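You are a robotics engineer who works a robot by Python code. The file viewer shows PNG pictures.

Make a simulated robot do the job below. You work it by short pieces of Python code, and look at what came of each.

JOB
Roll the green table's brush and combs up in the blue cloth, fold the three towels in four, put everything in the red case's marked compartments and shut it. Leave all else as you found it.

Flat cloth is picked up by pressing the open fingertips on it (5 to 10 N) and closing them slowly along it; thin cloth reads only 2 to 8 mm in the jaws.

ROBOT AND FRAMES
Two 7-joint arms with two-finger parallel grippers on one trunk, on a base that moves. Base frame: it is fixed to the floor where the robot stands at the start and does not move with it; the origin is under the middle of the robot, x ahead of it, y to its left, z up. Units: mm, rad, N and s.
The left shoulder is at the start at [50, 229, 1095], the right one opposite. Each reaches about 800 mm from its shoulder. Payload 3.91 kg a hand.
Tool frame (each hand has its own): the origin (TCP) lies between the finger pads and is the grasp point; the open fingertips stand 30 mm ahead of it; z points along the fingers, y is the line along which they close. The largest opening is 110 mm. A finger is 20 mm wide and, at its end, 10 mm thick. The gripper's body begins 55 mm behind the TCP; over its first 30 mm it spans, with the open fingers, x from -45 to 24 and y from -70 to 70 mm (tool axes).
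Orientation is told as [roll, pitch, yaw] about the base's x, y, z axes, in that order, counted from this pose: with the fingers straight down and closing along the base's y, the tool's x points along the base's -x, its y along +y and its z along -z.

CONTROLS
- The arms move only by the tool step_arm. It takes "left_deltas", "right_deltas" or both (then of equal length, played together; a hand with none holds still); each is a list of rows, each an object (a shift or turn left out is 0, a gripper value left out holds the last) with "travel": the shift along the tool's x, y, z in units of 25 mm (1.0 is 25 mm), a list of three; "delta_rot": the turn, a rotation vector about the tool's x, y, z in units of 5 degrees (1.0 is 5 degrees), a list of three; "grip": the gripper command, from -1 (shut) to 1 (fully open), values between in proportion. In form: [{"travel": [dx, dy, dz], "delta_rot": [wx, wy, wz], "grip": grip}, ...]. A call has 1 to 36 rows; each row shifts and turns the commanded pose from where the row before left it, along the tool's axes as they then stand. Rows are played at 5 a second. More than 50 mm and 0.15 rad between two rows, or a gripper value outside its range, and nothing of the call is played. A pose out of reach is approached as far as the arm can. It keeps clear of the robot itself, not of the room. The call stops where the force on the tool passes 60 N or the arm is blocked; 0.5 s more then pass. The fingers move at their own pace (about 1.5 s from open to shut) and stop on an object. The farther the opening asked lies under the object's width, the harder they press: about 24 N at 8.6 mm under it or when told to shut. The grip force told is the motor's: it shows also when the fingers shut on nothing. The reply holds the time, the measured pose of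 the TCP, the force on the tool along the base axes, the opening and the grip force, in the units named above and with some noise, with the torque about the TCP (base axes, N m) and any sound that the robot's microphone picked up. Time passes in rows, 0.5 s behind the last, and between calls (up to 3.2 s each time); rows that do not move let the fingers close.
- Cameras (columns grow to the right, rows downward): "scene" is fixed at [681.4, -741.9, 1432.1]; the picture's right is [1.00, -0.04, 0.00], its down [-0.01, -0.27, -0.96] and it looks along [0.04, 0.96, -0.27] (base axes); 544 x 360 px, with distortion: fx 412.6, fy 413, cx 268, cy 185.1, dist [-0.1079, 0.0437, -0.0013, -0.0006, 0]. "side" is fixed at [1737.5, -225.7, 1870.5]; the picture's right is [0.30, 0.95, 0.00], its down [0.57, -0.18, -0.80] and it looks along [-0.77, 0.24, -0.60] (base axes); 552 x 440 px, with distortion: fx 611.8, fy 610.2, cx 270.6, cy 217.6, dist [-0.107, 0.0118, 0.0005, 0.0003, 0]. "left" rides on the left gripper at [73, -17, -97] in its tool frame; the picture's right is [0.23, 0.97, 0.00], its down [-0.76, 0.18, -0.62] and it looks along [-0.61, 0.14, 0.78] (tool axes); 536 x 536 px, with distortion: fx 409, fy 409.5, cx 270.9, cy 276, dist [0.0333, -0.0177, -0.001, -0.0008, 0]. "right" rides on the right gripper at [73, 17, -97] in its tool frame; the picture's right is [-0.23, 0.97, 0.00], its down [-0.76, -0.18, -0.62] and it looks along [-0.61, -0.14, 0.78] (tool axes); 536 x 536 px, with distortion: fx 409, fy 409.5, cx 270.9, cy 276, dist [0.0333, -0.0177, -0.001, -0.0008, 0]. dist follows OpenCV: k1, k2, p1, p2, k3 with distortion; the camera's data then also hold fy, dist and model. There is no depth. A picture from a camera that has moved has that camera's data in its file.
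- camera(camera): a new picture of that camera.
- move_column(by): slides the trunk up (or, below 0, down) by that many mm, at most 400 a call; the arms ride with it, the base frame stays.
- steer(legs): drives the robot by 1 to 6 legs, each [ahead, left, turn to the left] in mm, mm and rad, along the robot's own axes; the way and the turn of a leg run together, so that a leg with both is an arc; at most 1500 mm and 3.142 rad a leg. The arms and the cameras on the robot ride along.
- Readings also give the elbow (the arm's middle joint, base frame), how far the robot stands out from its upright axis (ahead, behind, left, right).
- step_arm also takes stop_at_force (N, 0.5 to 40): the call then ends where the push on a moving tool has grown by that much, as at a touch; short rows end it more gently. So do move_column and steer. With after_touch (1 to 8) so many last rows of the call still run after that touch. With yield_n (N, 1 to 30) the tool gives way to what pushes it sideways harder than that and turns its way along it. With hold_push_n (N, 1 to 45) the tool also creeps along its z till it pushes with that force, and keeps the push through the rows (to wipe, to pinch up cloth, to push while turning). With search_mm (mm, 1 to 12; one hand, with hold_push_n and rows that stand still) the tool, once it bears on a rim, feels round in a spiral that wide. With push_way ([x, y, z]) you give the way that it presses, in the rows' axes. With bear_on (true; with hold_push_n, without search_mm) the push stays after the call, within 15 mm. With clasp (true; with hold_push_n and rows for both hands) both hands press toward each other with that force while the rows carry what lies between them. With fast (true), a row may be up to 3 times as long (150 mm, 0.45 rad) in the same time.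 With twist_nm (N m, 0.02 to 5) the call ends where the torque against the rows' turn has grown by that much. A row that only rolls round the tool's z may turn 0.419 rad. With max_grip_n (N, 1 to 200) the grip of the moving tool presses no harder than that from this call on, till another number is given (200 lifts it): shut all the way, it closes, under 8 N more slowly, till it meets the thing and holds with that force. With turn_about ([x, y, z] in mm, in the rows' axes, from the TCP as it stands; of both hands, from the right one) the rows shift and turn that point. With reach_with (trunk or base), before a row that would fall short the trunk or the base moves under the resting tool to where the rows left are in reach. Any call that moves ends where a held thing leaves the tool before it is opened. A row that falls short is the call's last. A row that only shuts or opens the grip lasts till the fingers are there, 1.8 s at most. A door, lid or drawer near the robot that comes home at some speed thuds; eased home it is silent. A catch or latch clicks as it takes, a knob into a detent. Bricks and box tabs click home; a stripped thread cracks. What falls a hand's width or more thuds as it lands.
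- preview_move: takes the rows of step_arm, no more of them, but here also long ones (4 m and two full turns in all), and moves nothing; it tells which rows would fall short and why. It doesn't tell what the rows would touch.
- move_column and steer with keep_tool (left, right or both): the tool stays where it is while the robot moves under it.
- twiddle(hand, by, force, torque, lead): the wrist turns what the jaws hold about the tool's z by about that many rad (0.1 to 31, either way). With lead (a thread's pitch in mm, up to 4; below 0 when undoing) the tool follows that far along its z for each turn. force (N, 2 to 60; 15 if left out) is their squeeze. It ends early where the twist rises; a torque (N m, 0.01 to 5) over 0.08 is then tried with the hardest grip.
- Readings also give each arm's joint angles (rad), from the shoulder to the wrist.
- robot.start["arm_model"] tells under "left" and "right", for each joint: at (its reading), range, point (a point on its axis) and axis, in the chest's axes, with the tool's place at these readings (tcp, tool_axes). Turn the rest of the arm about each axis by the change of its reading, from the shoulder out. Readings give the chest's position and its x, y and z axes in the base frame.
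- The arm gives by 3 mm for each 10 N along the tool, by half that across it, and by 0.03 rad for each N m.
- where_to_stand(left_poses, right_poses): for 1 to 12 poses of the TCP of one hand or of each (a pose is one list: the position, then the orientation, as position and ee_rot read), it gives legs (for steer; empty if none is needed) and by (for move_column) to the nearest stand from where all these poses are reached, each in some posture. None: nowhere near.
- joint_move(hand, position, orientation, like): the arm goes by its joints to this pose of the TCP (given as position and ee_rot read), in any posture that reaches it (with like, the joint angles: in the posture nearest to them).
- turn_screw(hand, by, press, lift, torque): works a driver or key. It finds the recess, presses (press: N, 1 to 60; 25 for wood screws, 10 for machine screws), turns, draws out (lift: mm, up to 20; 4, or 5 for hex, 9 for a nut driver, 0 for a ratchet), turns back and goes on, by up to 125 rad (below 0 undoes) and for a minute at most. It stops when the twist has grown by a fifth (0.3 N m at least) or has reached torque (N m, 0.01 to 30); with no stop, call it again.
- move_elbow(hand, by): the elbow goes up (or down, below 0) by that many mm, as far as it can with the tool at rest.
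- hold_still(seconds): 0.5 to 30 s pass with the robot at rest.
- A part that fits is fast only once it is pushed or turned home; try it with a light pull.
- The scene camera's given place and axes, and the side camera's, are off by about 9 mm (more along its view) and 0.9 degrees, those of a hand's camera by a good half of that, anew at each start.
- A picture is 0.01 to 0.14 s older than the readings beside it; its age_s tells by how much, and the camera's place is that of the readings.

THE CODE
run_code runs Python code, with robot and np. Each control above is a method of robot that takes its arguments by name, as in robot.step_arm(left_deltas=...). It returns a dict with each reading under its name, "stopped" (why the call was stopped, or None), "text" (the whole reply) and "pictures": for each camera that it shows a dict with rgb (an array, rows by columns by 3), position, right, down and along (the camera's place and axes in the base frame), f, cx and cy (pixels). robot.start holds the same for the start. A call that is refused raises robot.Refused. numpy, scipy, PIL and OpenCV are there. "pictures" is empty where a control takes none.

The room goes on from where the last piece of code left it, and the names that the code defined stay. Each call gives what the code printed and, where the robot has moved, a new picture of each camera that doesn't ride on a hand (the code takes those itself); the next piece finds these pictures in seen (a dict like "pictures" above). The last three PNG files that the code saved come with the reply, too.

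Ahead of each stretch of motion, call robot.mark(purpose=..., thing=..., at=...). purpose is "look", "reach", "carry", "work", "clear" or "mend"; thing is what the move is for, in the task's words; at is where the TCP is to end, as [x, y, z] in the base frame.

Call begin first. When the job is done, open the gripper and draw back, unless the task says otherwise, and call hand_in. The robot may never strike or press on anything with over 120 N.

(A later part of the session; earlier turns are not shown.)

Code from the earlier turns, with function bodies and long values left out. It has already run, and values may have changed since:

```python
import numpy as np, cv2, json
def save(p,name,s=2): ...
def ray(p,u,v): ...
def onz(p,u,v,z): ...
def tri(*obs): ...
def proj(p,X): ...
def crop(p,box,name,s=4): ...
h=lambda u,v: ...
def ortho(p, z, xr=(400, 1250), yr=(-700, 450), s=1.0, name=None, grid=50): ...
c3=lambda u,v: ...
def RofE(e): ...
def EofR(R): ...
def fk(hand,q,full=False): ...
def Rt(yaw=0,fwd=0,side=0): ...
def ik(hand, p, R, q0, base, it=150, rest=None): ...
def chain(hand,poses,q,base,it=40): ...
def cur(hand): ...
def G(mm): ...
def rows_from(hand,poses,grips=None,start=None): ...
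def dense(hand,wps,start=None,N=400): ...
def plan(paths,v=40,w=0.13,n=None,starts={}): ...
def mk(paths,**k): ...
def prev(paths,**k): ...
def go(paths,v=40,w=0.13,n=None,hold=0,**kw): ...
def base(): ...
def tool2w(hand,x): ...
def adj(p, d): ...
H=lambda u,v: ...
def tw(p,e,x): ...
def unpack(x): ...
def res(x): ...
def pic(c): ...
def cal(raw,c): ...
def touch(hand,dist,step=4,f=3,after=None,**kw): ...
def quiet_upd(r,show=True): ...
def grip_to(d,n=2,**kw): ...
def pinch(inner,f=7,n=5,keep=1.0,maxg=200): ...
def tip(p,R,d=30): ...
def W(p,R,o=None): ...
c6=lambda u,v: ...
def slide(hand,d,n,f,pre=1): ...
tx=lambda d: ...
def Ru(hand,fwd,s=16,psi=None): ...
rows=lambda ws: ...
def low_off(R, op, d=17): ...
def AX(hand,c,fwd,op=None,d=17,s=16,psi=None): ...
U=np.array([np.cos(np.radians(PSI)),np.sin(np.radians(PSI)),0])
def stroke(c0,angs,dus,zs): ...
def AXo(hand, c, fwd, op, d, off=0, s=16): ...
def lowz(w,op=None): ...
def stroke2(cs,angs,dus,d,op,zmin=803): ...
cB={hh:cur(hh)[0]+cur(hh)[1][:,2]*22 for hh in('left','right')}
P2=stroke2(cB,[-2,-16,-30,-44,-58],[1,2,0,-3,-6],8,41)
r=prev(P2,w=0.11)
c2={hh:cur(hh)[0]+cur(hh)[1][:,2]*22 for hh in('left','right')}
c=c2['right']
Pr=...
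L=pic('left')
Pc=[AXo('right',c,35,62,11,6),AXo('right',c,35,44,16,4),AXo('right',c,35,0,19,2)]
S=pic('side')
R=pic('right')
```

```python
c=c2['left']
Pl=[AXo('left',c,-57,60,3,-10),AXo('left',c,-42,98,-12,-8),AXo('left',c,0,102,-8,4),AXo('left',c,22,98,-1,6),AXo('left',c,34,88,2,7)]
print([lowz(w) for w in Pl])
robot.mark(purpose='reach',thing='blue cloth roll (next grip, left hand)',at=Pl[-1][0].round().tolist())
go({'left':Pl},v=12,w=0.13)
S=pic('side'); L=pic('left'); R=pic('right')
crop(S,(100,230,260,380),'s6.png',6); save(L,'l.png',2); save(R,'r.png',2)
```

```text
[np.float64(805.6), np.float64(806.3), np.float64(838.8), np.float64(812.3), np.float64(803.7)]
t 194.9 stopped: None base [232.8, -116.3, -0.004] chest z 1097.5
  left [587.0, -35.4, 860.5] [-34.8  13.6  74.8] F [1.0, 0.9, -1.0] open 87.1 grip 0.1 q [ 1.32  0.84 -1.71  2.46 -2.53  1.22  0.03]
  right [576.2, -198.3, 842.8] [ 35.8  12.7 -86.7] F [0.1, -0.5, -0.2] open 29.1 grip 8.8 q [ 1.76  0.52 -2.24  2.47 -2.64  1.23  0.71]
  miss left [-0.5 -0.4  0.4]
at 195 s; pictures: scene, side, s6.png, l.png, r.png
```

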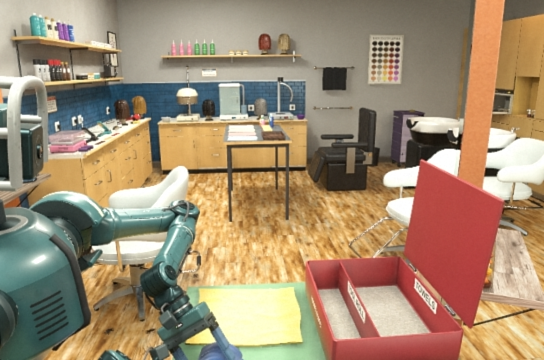

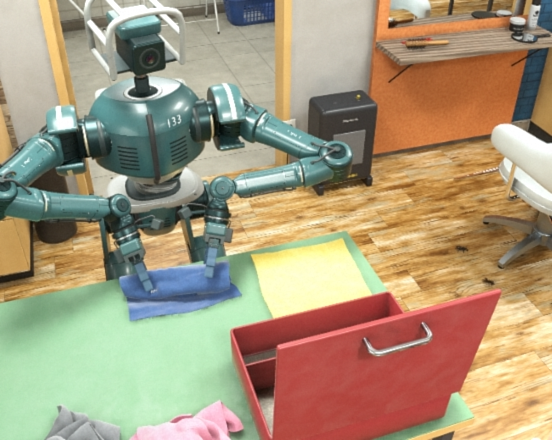

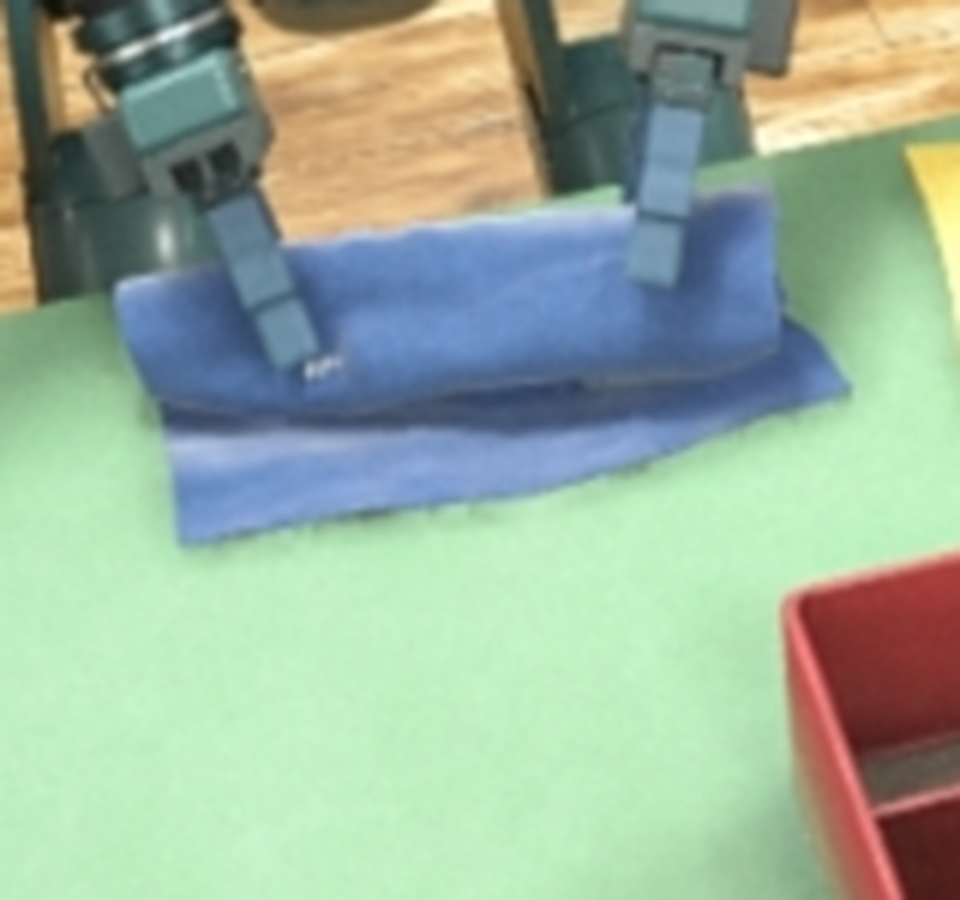

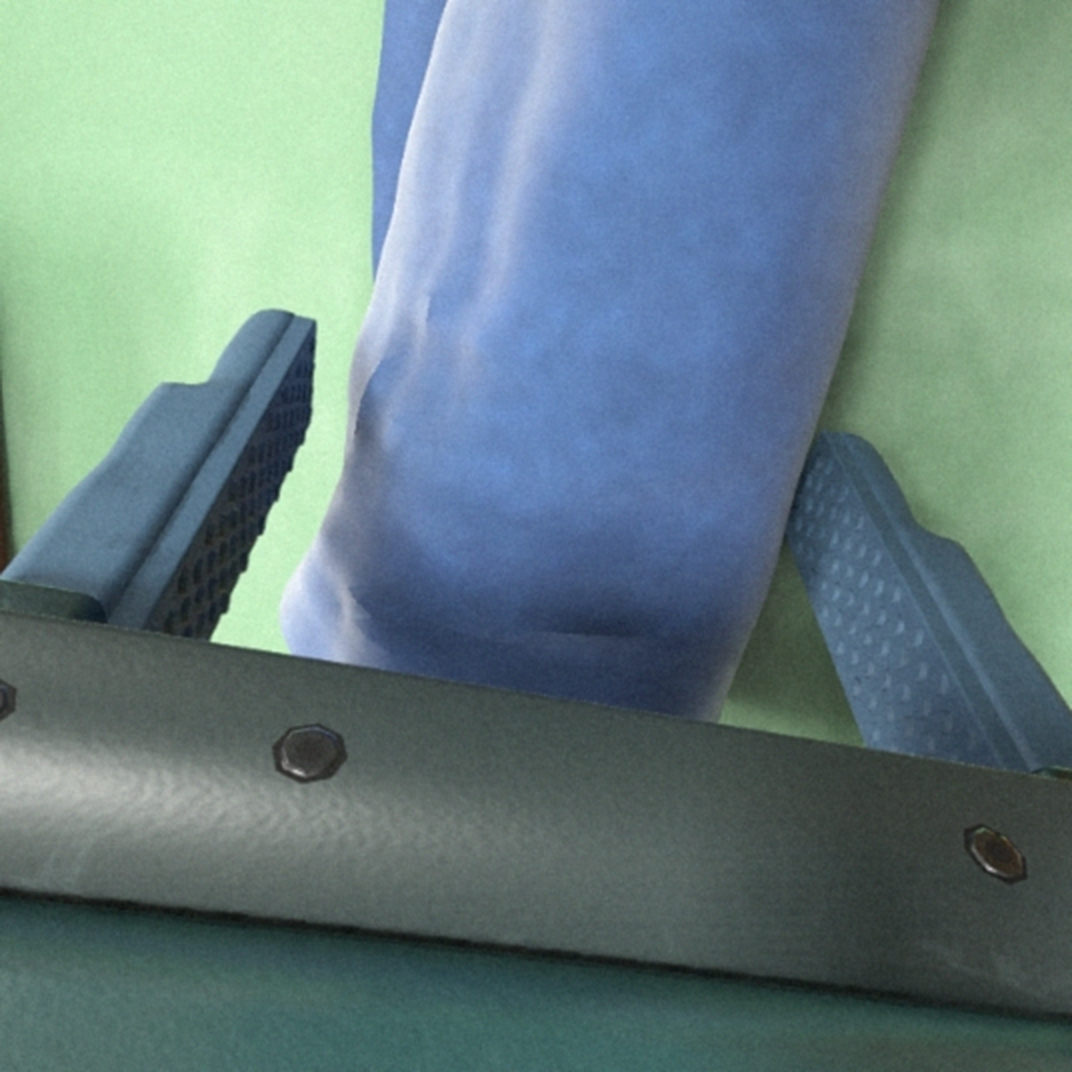

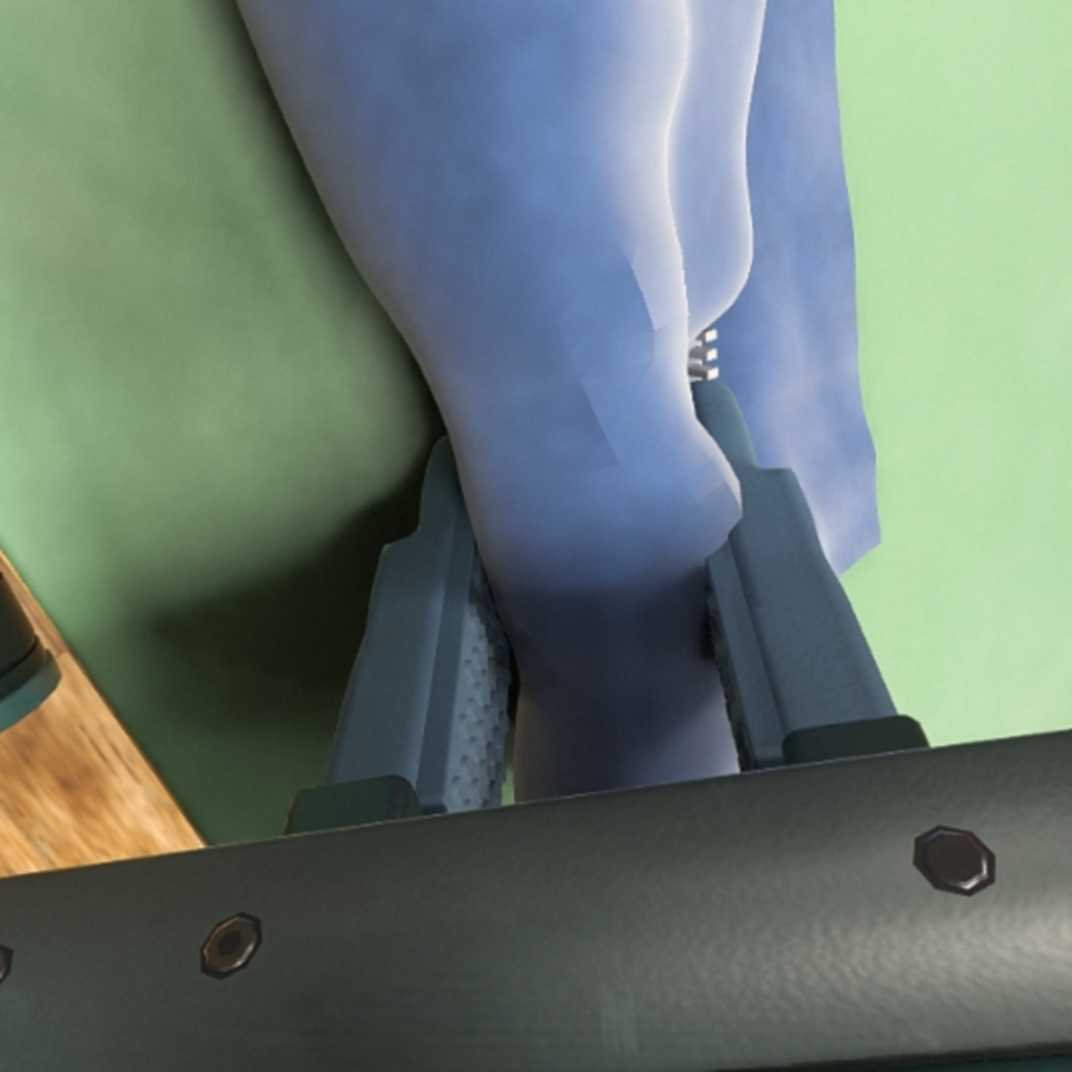

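```python
cl=np.array([595,-43.7,828.5])
cr=cur('right')[0]+cur('right')[1][:,2]*11
Pa={'left':[AXo('left',cl,31,70,3,6),AXo('left',cl,28,54,8,3),AXo('left',cl,27,0,11,1)],
    'right':[AX('right',cr,32,d=19),AX('right',cr,29,d=19),AX('right',cr,27,d=19)]}
print([lowz(w,o) for w,o in zip(Pa['left'],(72,54,44))],[lowz(w,29) for w in Pa['right']])
robot.mark(purpose='work',thing='grip the blue cloth roll',at=Pa['left'][-1][0].round().tolist())
go(Pa,n=8,hold=5,max_grip_n=10)
S=pic('side'); L=pic('left'); R=pic('right')
crop(S,(100,230,260,380),'s6.png',6); save(L,'l.png',2); save(R,'r.png',2)
```

```text
[np.float64(803.1), np.float64(803.3), np.float64(802.5)] [np.float64(803.3), np.float64(803.8), np.float64(804.2)]
t 197.9 stopped: None base [232.8, -116.3, -0.004] chest z 1097.5
  left [587.9, -37.3, 845.0] [-28.3  14.1  76.2] F [0.1, 0.2, -0.9] open 48.4 grip 8.6 q [ 1.33  0.81 -1.71  2.39 -2.39  1.18 -0.02]
  right [577.8, -198.4, 842.8] [ 28.2  14.5 -88.9] F [0.5, 0.0, -0.2] open 30.0 grip 11.2 q [ 1.8   0.56 -2.21  2.43 -2.46  1.08  0.63]
  extra {'left_mean force': [0.2, 0.18, -0.68], 'right_mean force': [0.53, -0.18, -0.25]}
  miss left [-0.3  0.4 -0.2]
  miss right [ 0.4  0.1 -0.7]
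at 199 s; pictures: scene, side, s6.png, l.png, r.png
```

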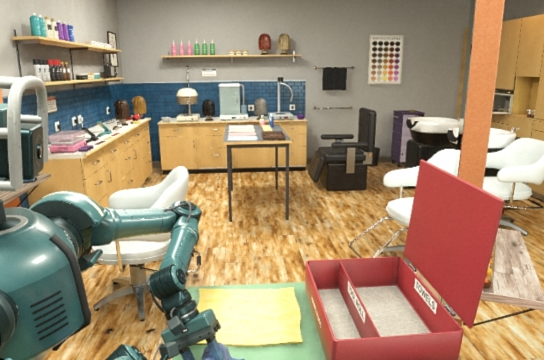

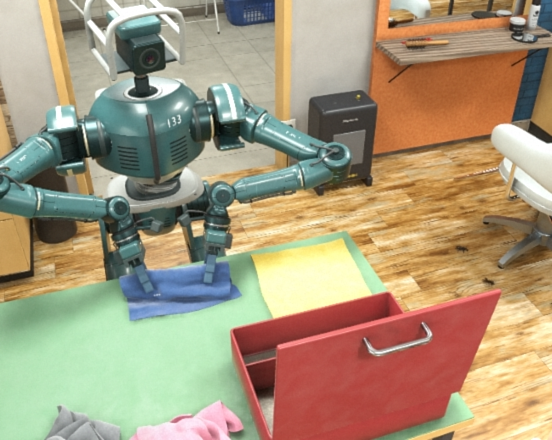

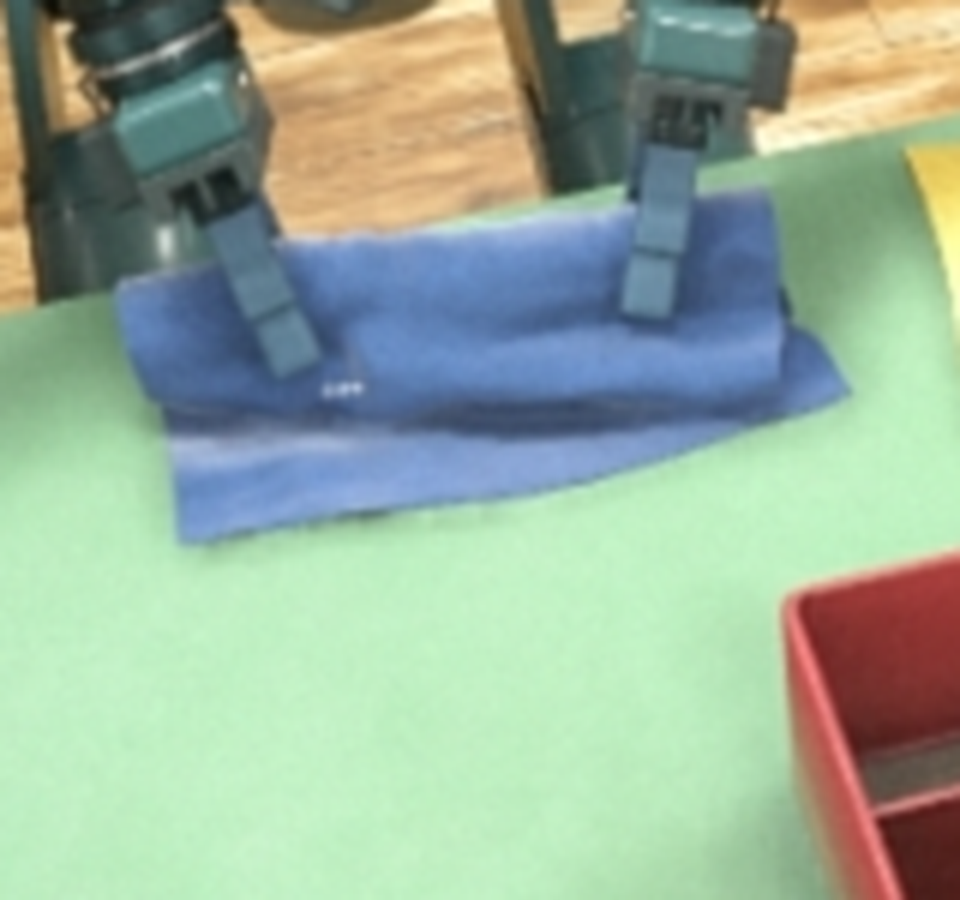

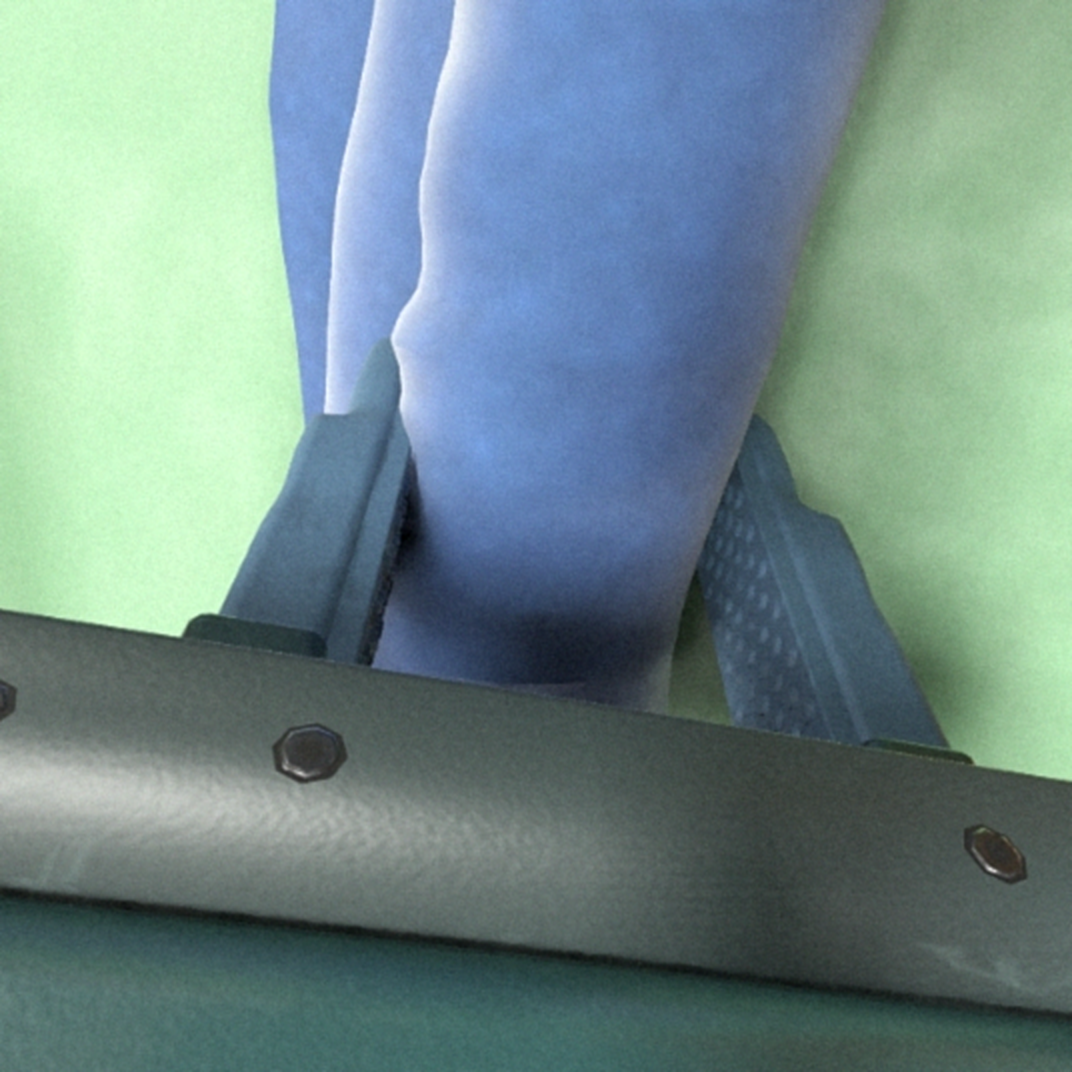

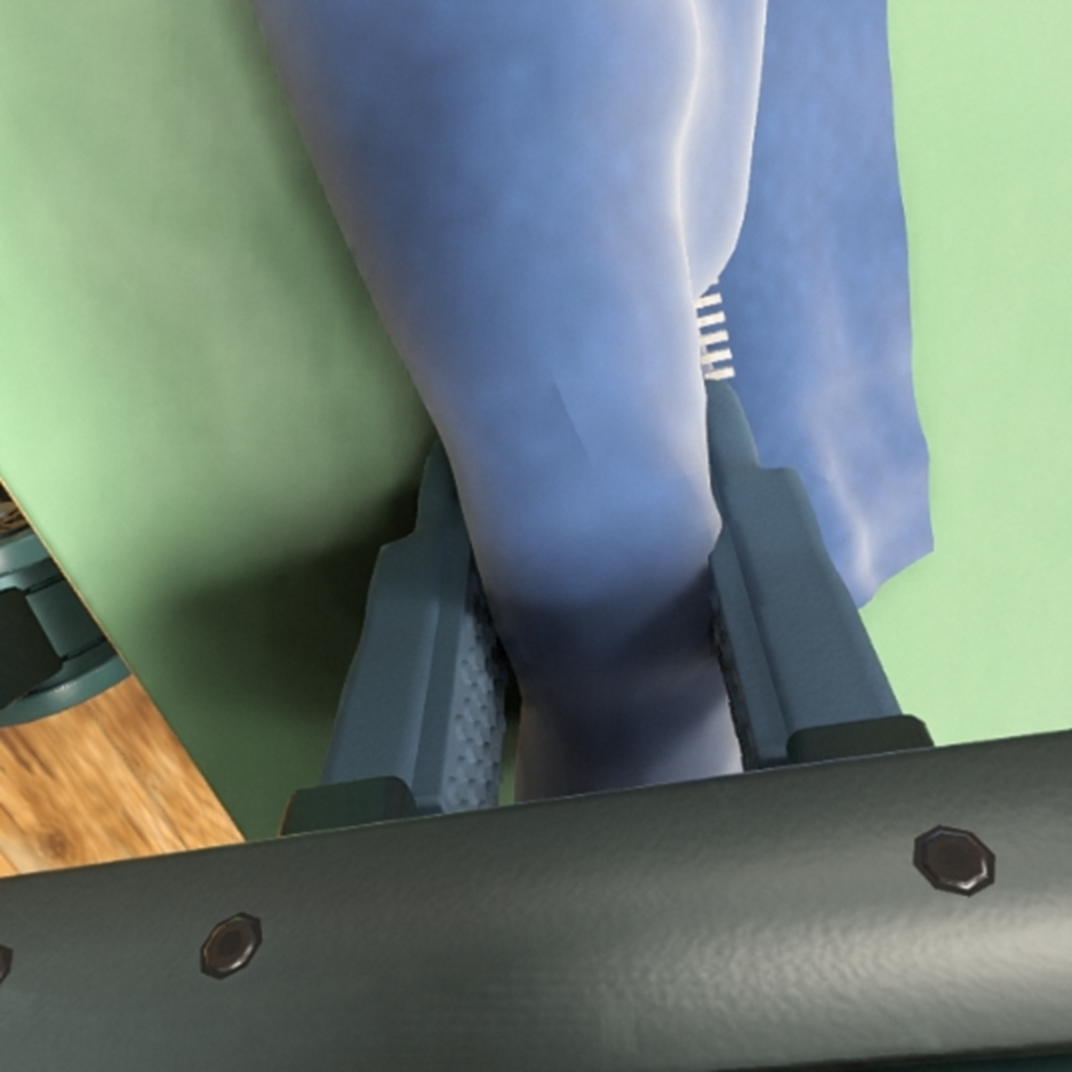

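```python
cB={hh:cur(hh)[0]+cur(hh)[1][:,2]*16 for hh in('left','right')};print(cB)
P3=stroke2(cB,[10,-6,-20,-34,-46,-58],[0,1,2,3,3,3],14,48,zmin=811)
print([lowz(w,48) for w in P3['left']],[lowz(w,30) for w in P3['right']],[w[0].round() for w in P3['left']])
r=prev(P3,w=0.11)
if 'every row is in reach' in r['text']:
    robot.mark(purpose='work',thing='roll the brush and combs up in the blue cloth',at=P3['left'][-1][0].round().tolist())
    go(P3,w=0.11)
S=pic('side'); L=pic('left'); R=pic('right')
crop(S,(100,230,260,380),'s6.png',6); save(L,'l.png',2); save(R,'r.png',2)
```

```text
{'left': array([594.44943177, -42.44078067, 831.3370092 ]), 'right': array([ 585.29055293, -194.72863975,  829.14669525])}
[np.float64(811.0), np.float64(811.7), np.float64(811.0), np.float64(811.0), np.float64(811.0), np.float64(811.0)] [np.float64(812.6), np.float64(812.6), np.float64(814.1), np.float64(816.0), np.float64(817.5), np.float64(818.6)] [array([592., -38., 848.]), array([598., -38., 847.]), array([602., -39., 852.]), array([606., -39., 856.]), array([609., -40., 857.]), array([611., -40., 857.])]
15 rows: every row is in reach
t 202.3 stopped: None base [232.8, -116.3, -0.004] chest z 1097.8
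  left [611.5, -39.3, 856.8] [59.1  8.5 98.2] F [0.9, -2.9, -1.7] open 47.6 grip 9.1 q [ 1.3   0.39 -1.6   1.23 -0.84  1.86 -0.6 ]
  right [600.7, -200.8, 857.3] [ -59.1    8.4 -109.2] F [-0.2, -0.7, -0.8] open 29.7 grip 10.7 q [ 1.52  0.47 -1.96  1.37 -0.55  1.56 -0.65]
  miss left [0.6 0.4 0.2]
  miss right [-0.1 -0.   0.7]
at 202 s; pictures: scene, side, s6.png, l.png, r.png
```

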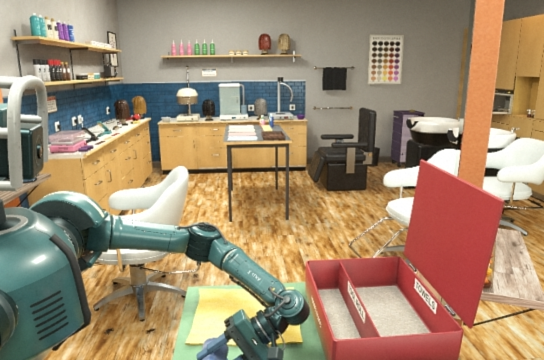

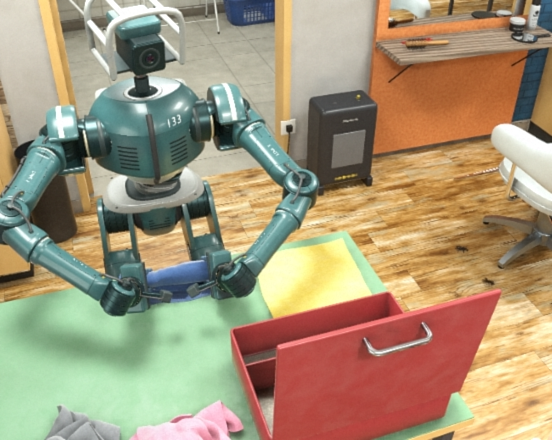

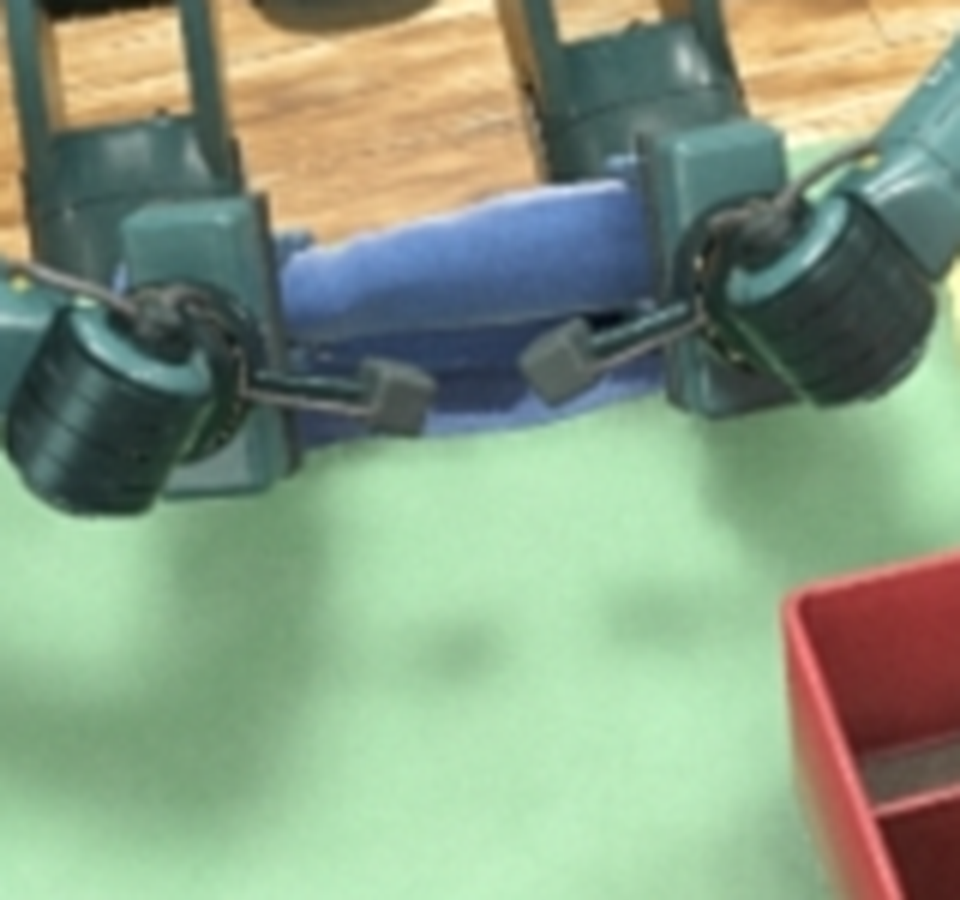

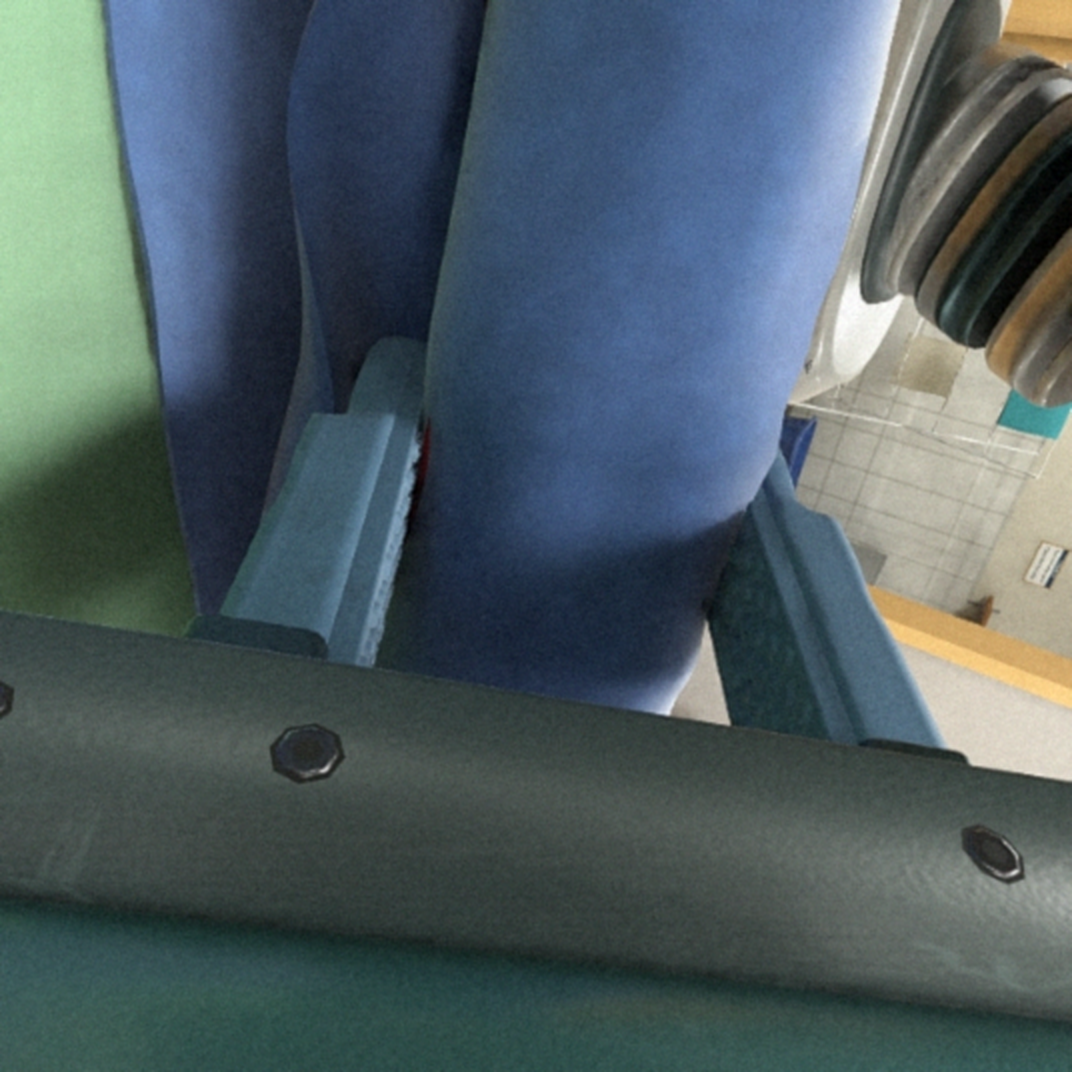

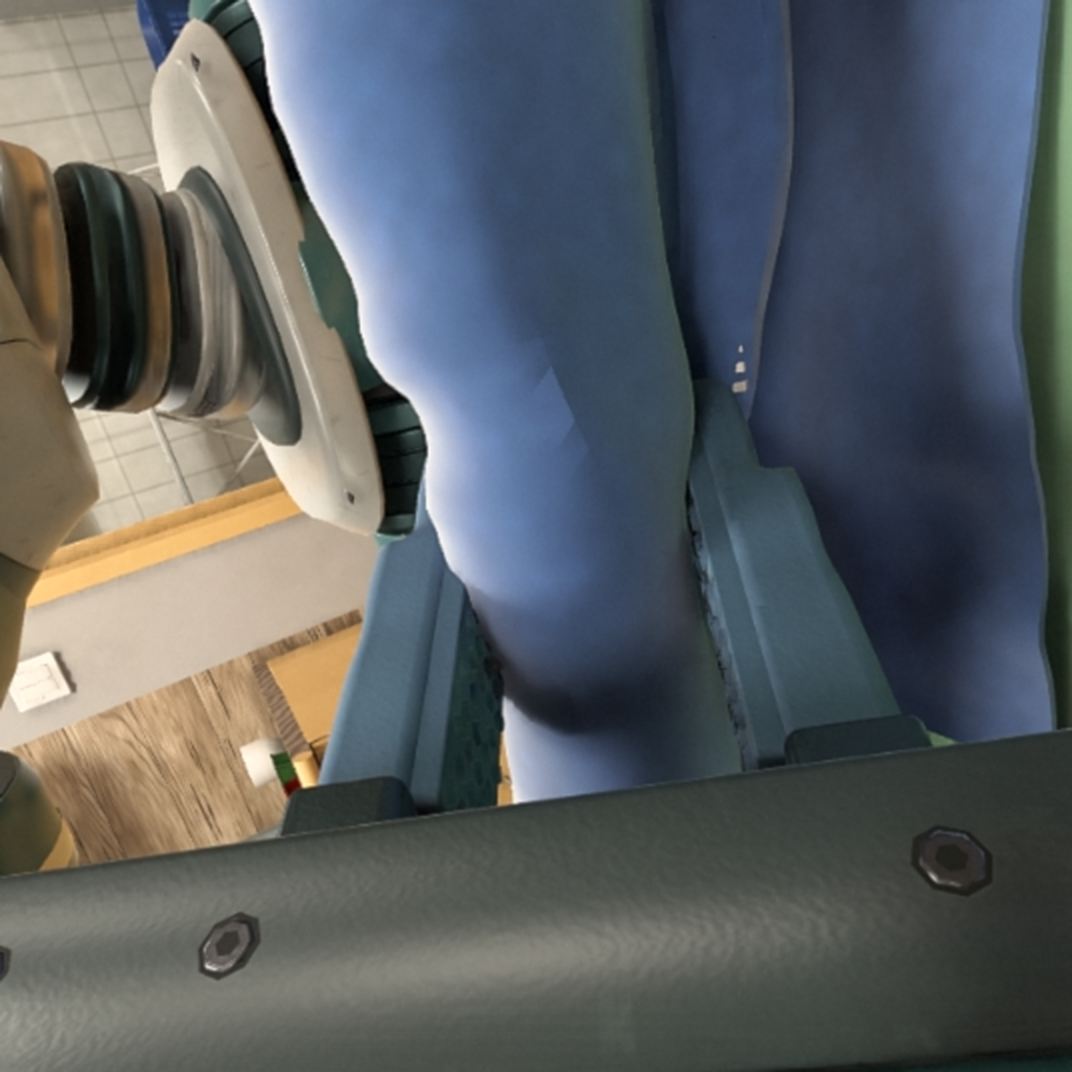

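```python
print('tail',[onz(S,*c6(u,v),801).round().tolist() for u,v in[(300,448),(470,437),(660,393)]])
print('lobe',[onz(L,*h(u,v),810).round().tolist() for u,v in[(290,100),(300,280),(275,480)]],[onz(R,*h(u,v),810).round().tolist() for u,v in[(790,100),(750,400)]])
c3={hh:cur(hh)[0]+cur(hh)[1][:,2]*16 for hh in('left','right')};print(c3)
c=c3['right']+[0,0,-2]
Pr=[AXo('right',c,-57,56,8,-8),AXo('right',c,-42,96,-10,-6),AXo('right',c,0,100,-4,2),AXo('right',c,24,94,4,2),AXo('right',c,35,84,9,2)]
print([lowz(w) for w in Pr])
robot.mark(purpose='reach',thing='blue cloth roll (next grip, right hand)',at=Pr[-1][0].round().tolist())
go({'right':Pr},v=12,w=0.13)
S=pic('side'); L=pic('left'); R=pic('right')
crop(S,(100,230,260,380),'s6.png',6); save(L,'l.png',2); save(R,'r.png',2)
```

```text
tail [[631.0, -202.0, 801.0], [645.0, -134.0, 801.0], [643.0, -54.0, 801.0]]
lobe [[620.0, -86.0, 810.0], [617.0, -63.0, 810.0], [621.0, -33.0, 810.0]] [[603.0, -147.0, 810.0], [582.0, -190.0, 810.0]]
{'left': array([598.08853606, -42.45897111, 848.66651757]), 'right': array([ 588.12668401, -195.14674444,  849.17889007])}
[np.float64(816.3), np.float64(817.5), np.float64(848.3), np.float64(818.8), np.float64(809.2)]
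t 203.1 stopped: stopped in row 3 (left hand): the held thing left the tool; the commanded pose is now the measured one base [232.8, -116.3, -0.004] chest z 1100.6
  left [611.3, -39.5, 857.1] [59.   8.1 97.7] F [0.1, -3.0, -1.2] open 32.2 grip 0.0 q [ 1.3   0.38 -1.6   1.22 -0.85  1.86 -0.61]
  right [606.8, -206.7, 878.1] [ -46.4   10.8 -107.6] F [0.0, -0.4, 0.0] open 87.6 grip 1.1 q [ 1.64  0.54 -1.97  1.54 -0.66  1.41 -0.61]
  miss right [29.2 -6.8 13.2]
at 204 s; pictures: scene, side, s6.png, l.png, r.png
```

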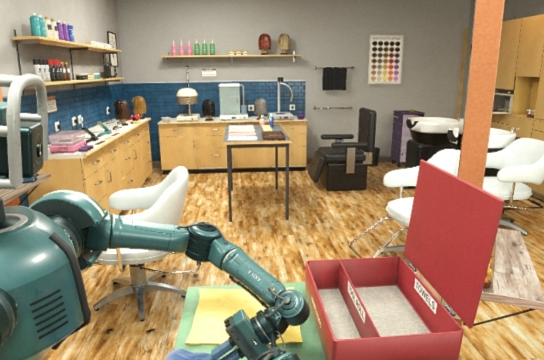

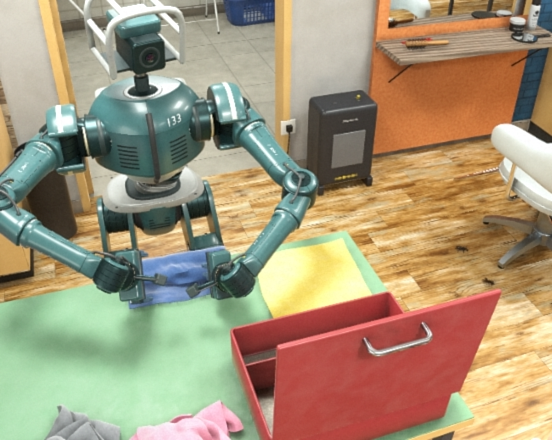

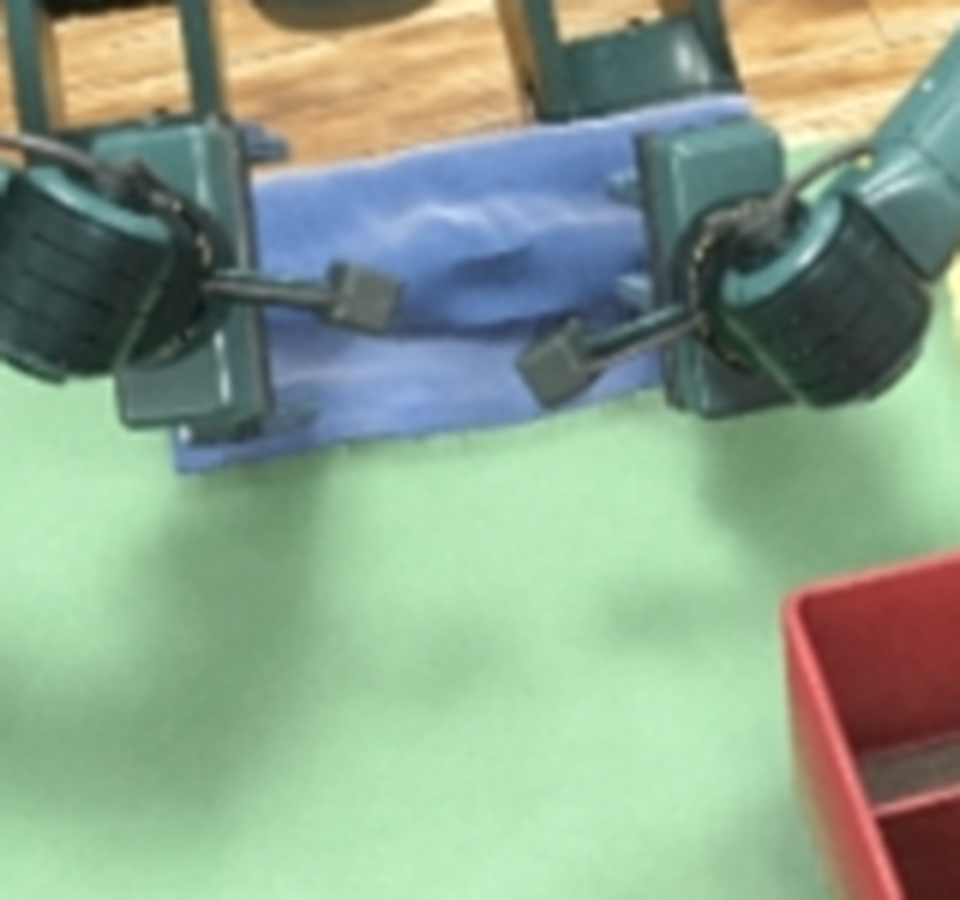

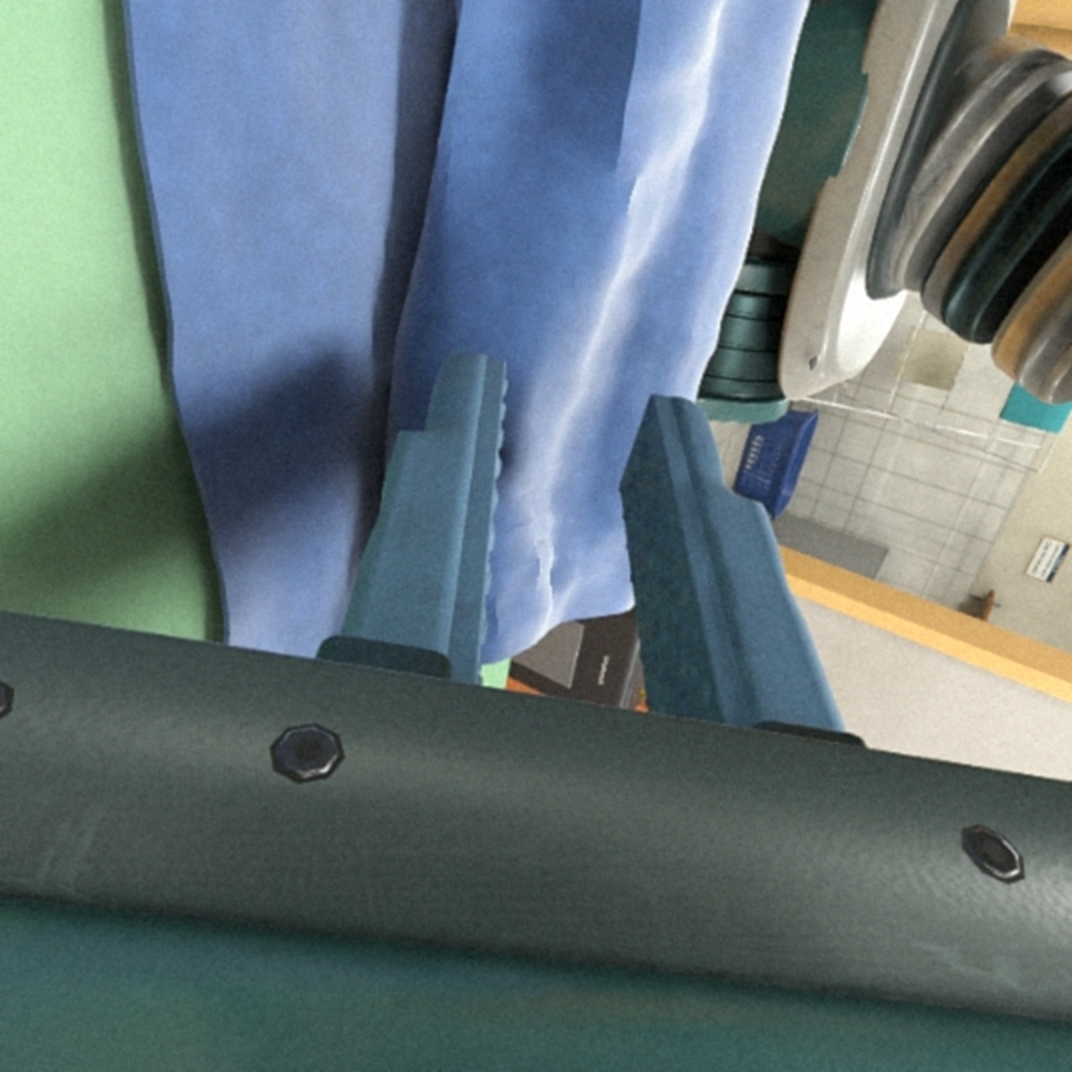

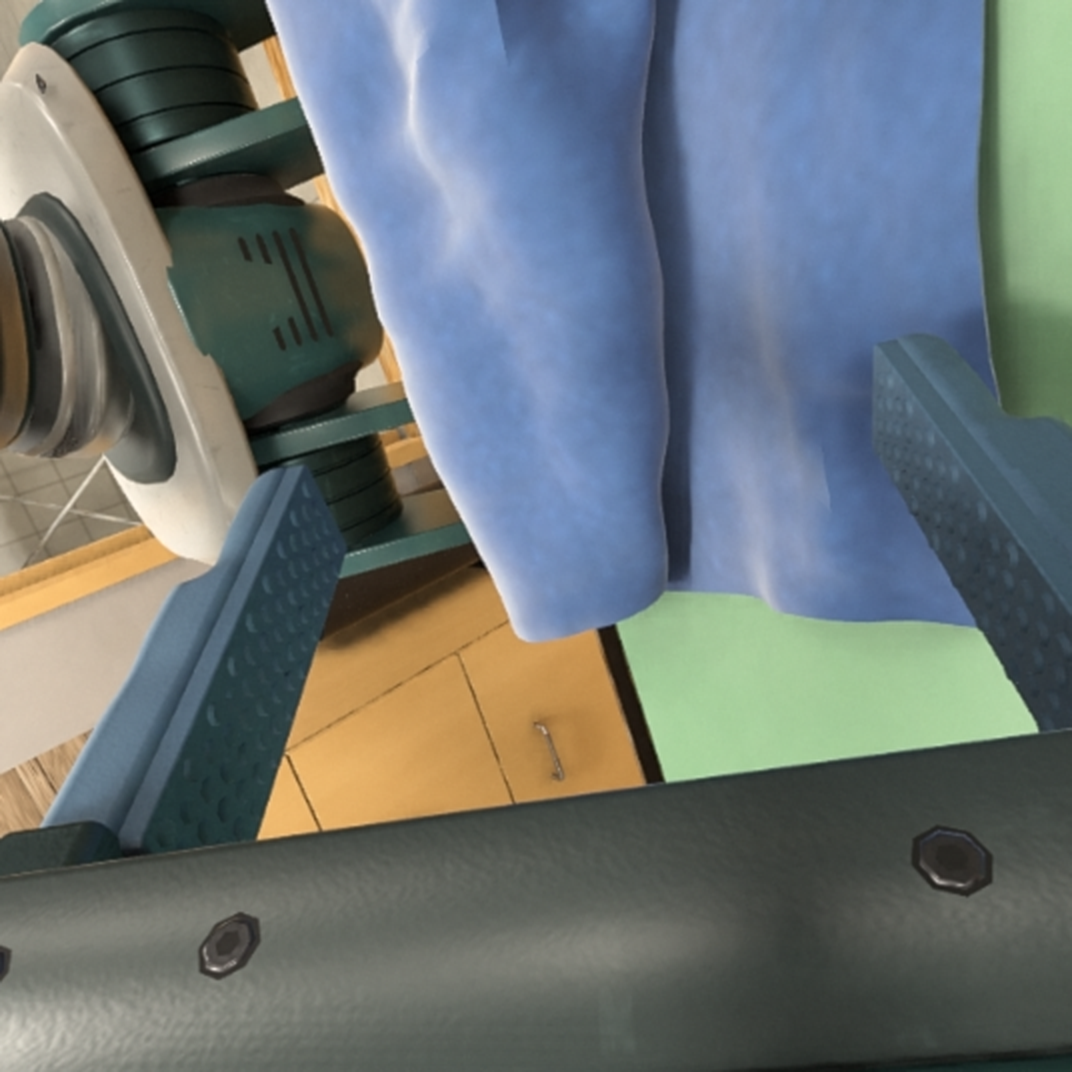

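```python
for z in(825,835,842):
    print(z,'S rear',[onz(S,*c6(u,v),z).round().tolist() for u,v in[(260,183),(400,152),(520,125),(745,95)]])
    print(z,'L rear',[onz(L,*h(u,v),z).round().tolist() for u,v in[(805,10),(745,260),(700,390),(635,608)]])
    print(z,'R rear',[onz(R,*h(u,v),z).round().tolist() for u,v in[(268,0),(370,270),(440,480),(520,635)]])
for z in(808,815):
    print(z,'front fold S',[onz(S,*c6(u,v),z).round().tolist() for u,v in[(290,340),(400,333),(480,325),(600,320)]])
    print(z,'L',[onz(L,*h(u,v),z).round().tolist() for u,v in[(458,10),(420,270),(390,400),(360,560)]])
    print(z,'R',[onz(R,*h(u,v),z).round().tolist() for u,v in[(655,10),(660,280),(666,585)]])
print('tail',[onz(S,*c6(u,v),801).round().tolist() for u,v in[(178,473),(300,450),(470,430),(660,388)]])
ortho(S,820,(450,750),(-330,80),3,'o.png')
C=pic('scene');crop(C,(150,290,290,360),'c6.png',8)
```

```text
825 S rear [[488.0, -196.0, 825.0], [486.0, -134.0, 825.0], [483.0, -80.0, 825.0], [493.0, 20.0, 825.0]]
825 L rear [[448.0, -129.0, 825.0], [438.0, -64.0, 825.0], [449.0, -23.0, 825.0], [457.0, 58.0, 825.0]]
825 R rear [[475.0, -80.0, 825.0], [479.0, -149.0, 825.0], [476.0, -212.0, 825.0], [491.0, -263.0, 825.0]]
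835 S rear [[500.0, -197.0, 835.0], [498.0, -135.0, 835.0], [495.0, -81.0, 835.0], [505.0, 18.0, 835.0]]
835 L rear [[483.0, -123.0, 835.0], [475.0, -67.0, 835.0], [484.0, -32.0, 835.0], [491.0, 38.0, 835.0]]
835 R rear [[493.0, -88.0, 835.0], [496.0, -151.0, 835.0], [494.0, -208.0, 835.0], [508.0, -255.0, 835.0]]
842 S rear [[508.0, -197.0, 842.0], [506.0, -136.0, 842.0], [504.0, -82.0, 842.0], [513.0, 16.0, 842.0]]
842 L rear [[507.0, -120.0, 842.0], [500.0, -70.0, 842.0], [509.0, -38.0, 842.0], [514.0, 24.0, 842.0]]
842 R rear [[506.0, -93.0, 842.0], [509.0, -152.0, 842.0], [507.0, -206.0, 842.0], [520.0, -250.0, 842.0]]
808 front fold S [[573.0, -197.0, 808.0], [582.0, -152.0, 808.0], [587.0, -119.0, 808.0], [599.0, -70.0, 808.0]]
808 L [[582.0, -103.0, 808.0], [585.0, -63.0, 808.0], [590.0, -40.0, 808.0], [595.0, -7.0, 808.0]]
808 R [[582.0, -128.0, 808.0], [567.0, -174.0, 808.0], [543.0, -249.0, 808.0]]
815 front fold S [[580.0, -198.0, 815.0], [590.0, -153.0, 815.0], [595.0, -120.0, 815.0], [607.0, -71.0, 815.0]]
815 L [[592.0, -102.0, 815.0], [595.0, -65.0, 815.0], [600.0, -44.0, 815.0], [604.0, -14.0, 815.0]]
815 R [[587.0, -130.0, 815.0], [573.0, -174.0, 815.0], [551.0, -245.0, 815.0]]
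tail [[630.0, -253.0, 801.0], [632.0, -203.0, 801.0], [641.0, -134.0, 801.0], [640.0, -53.0, 801.0]]
at 204 s; pictures: o.png, c6.png
```

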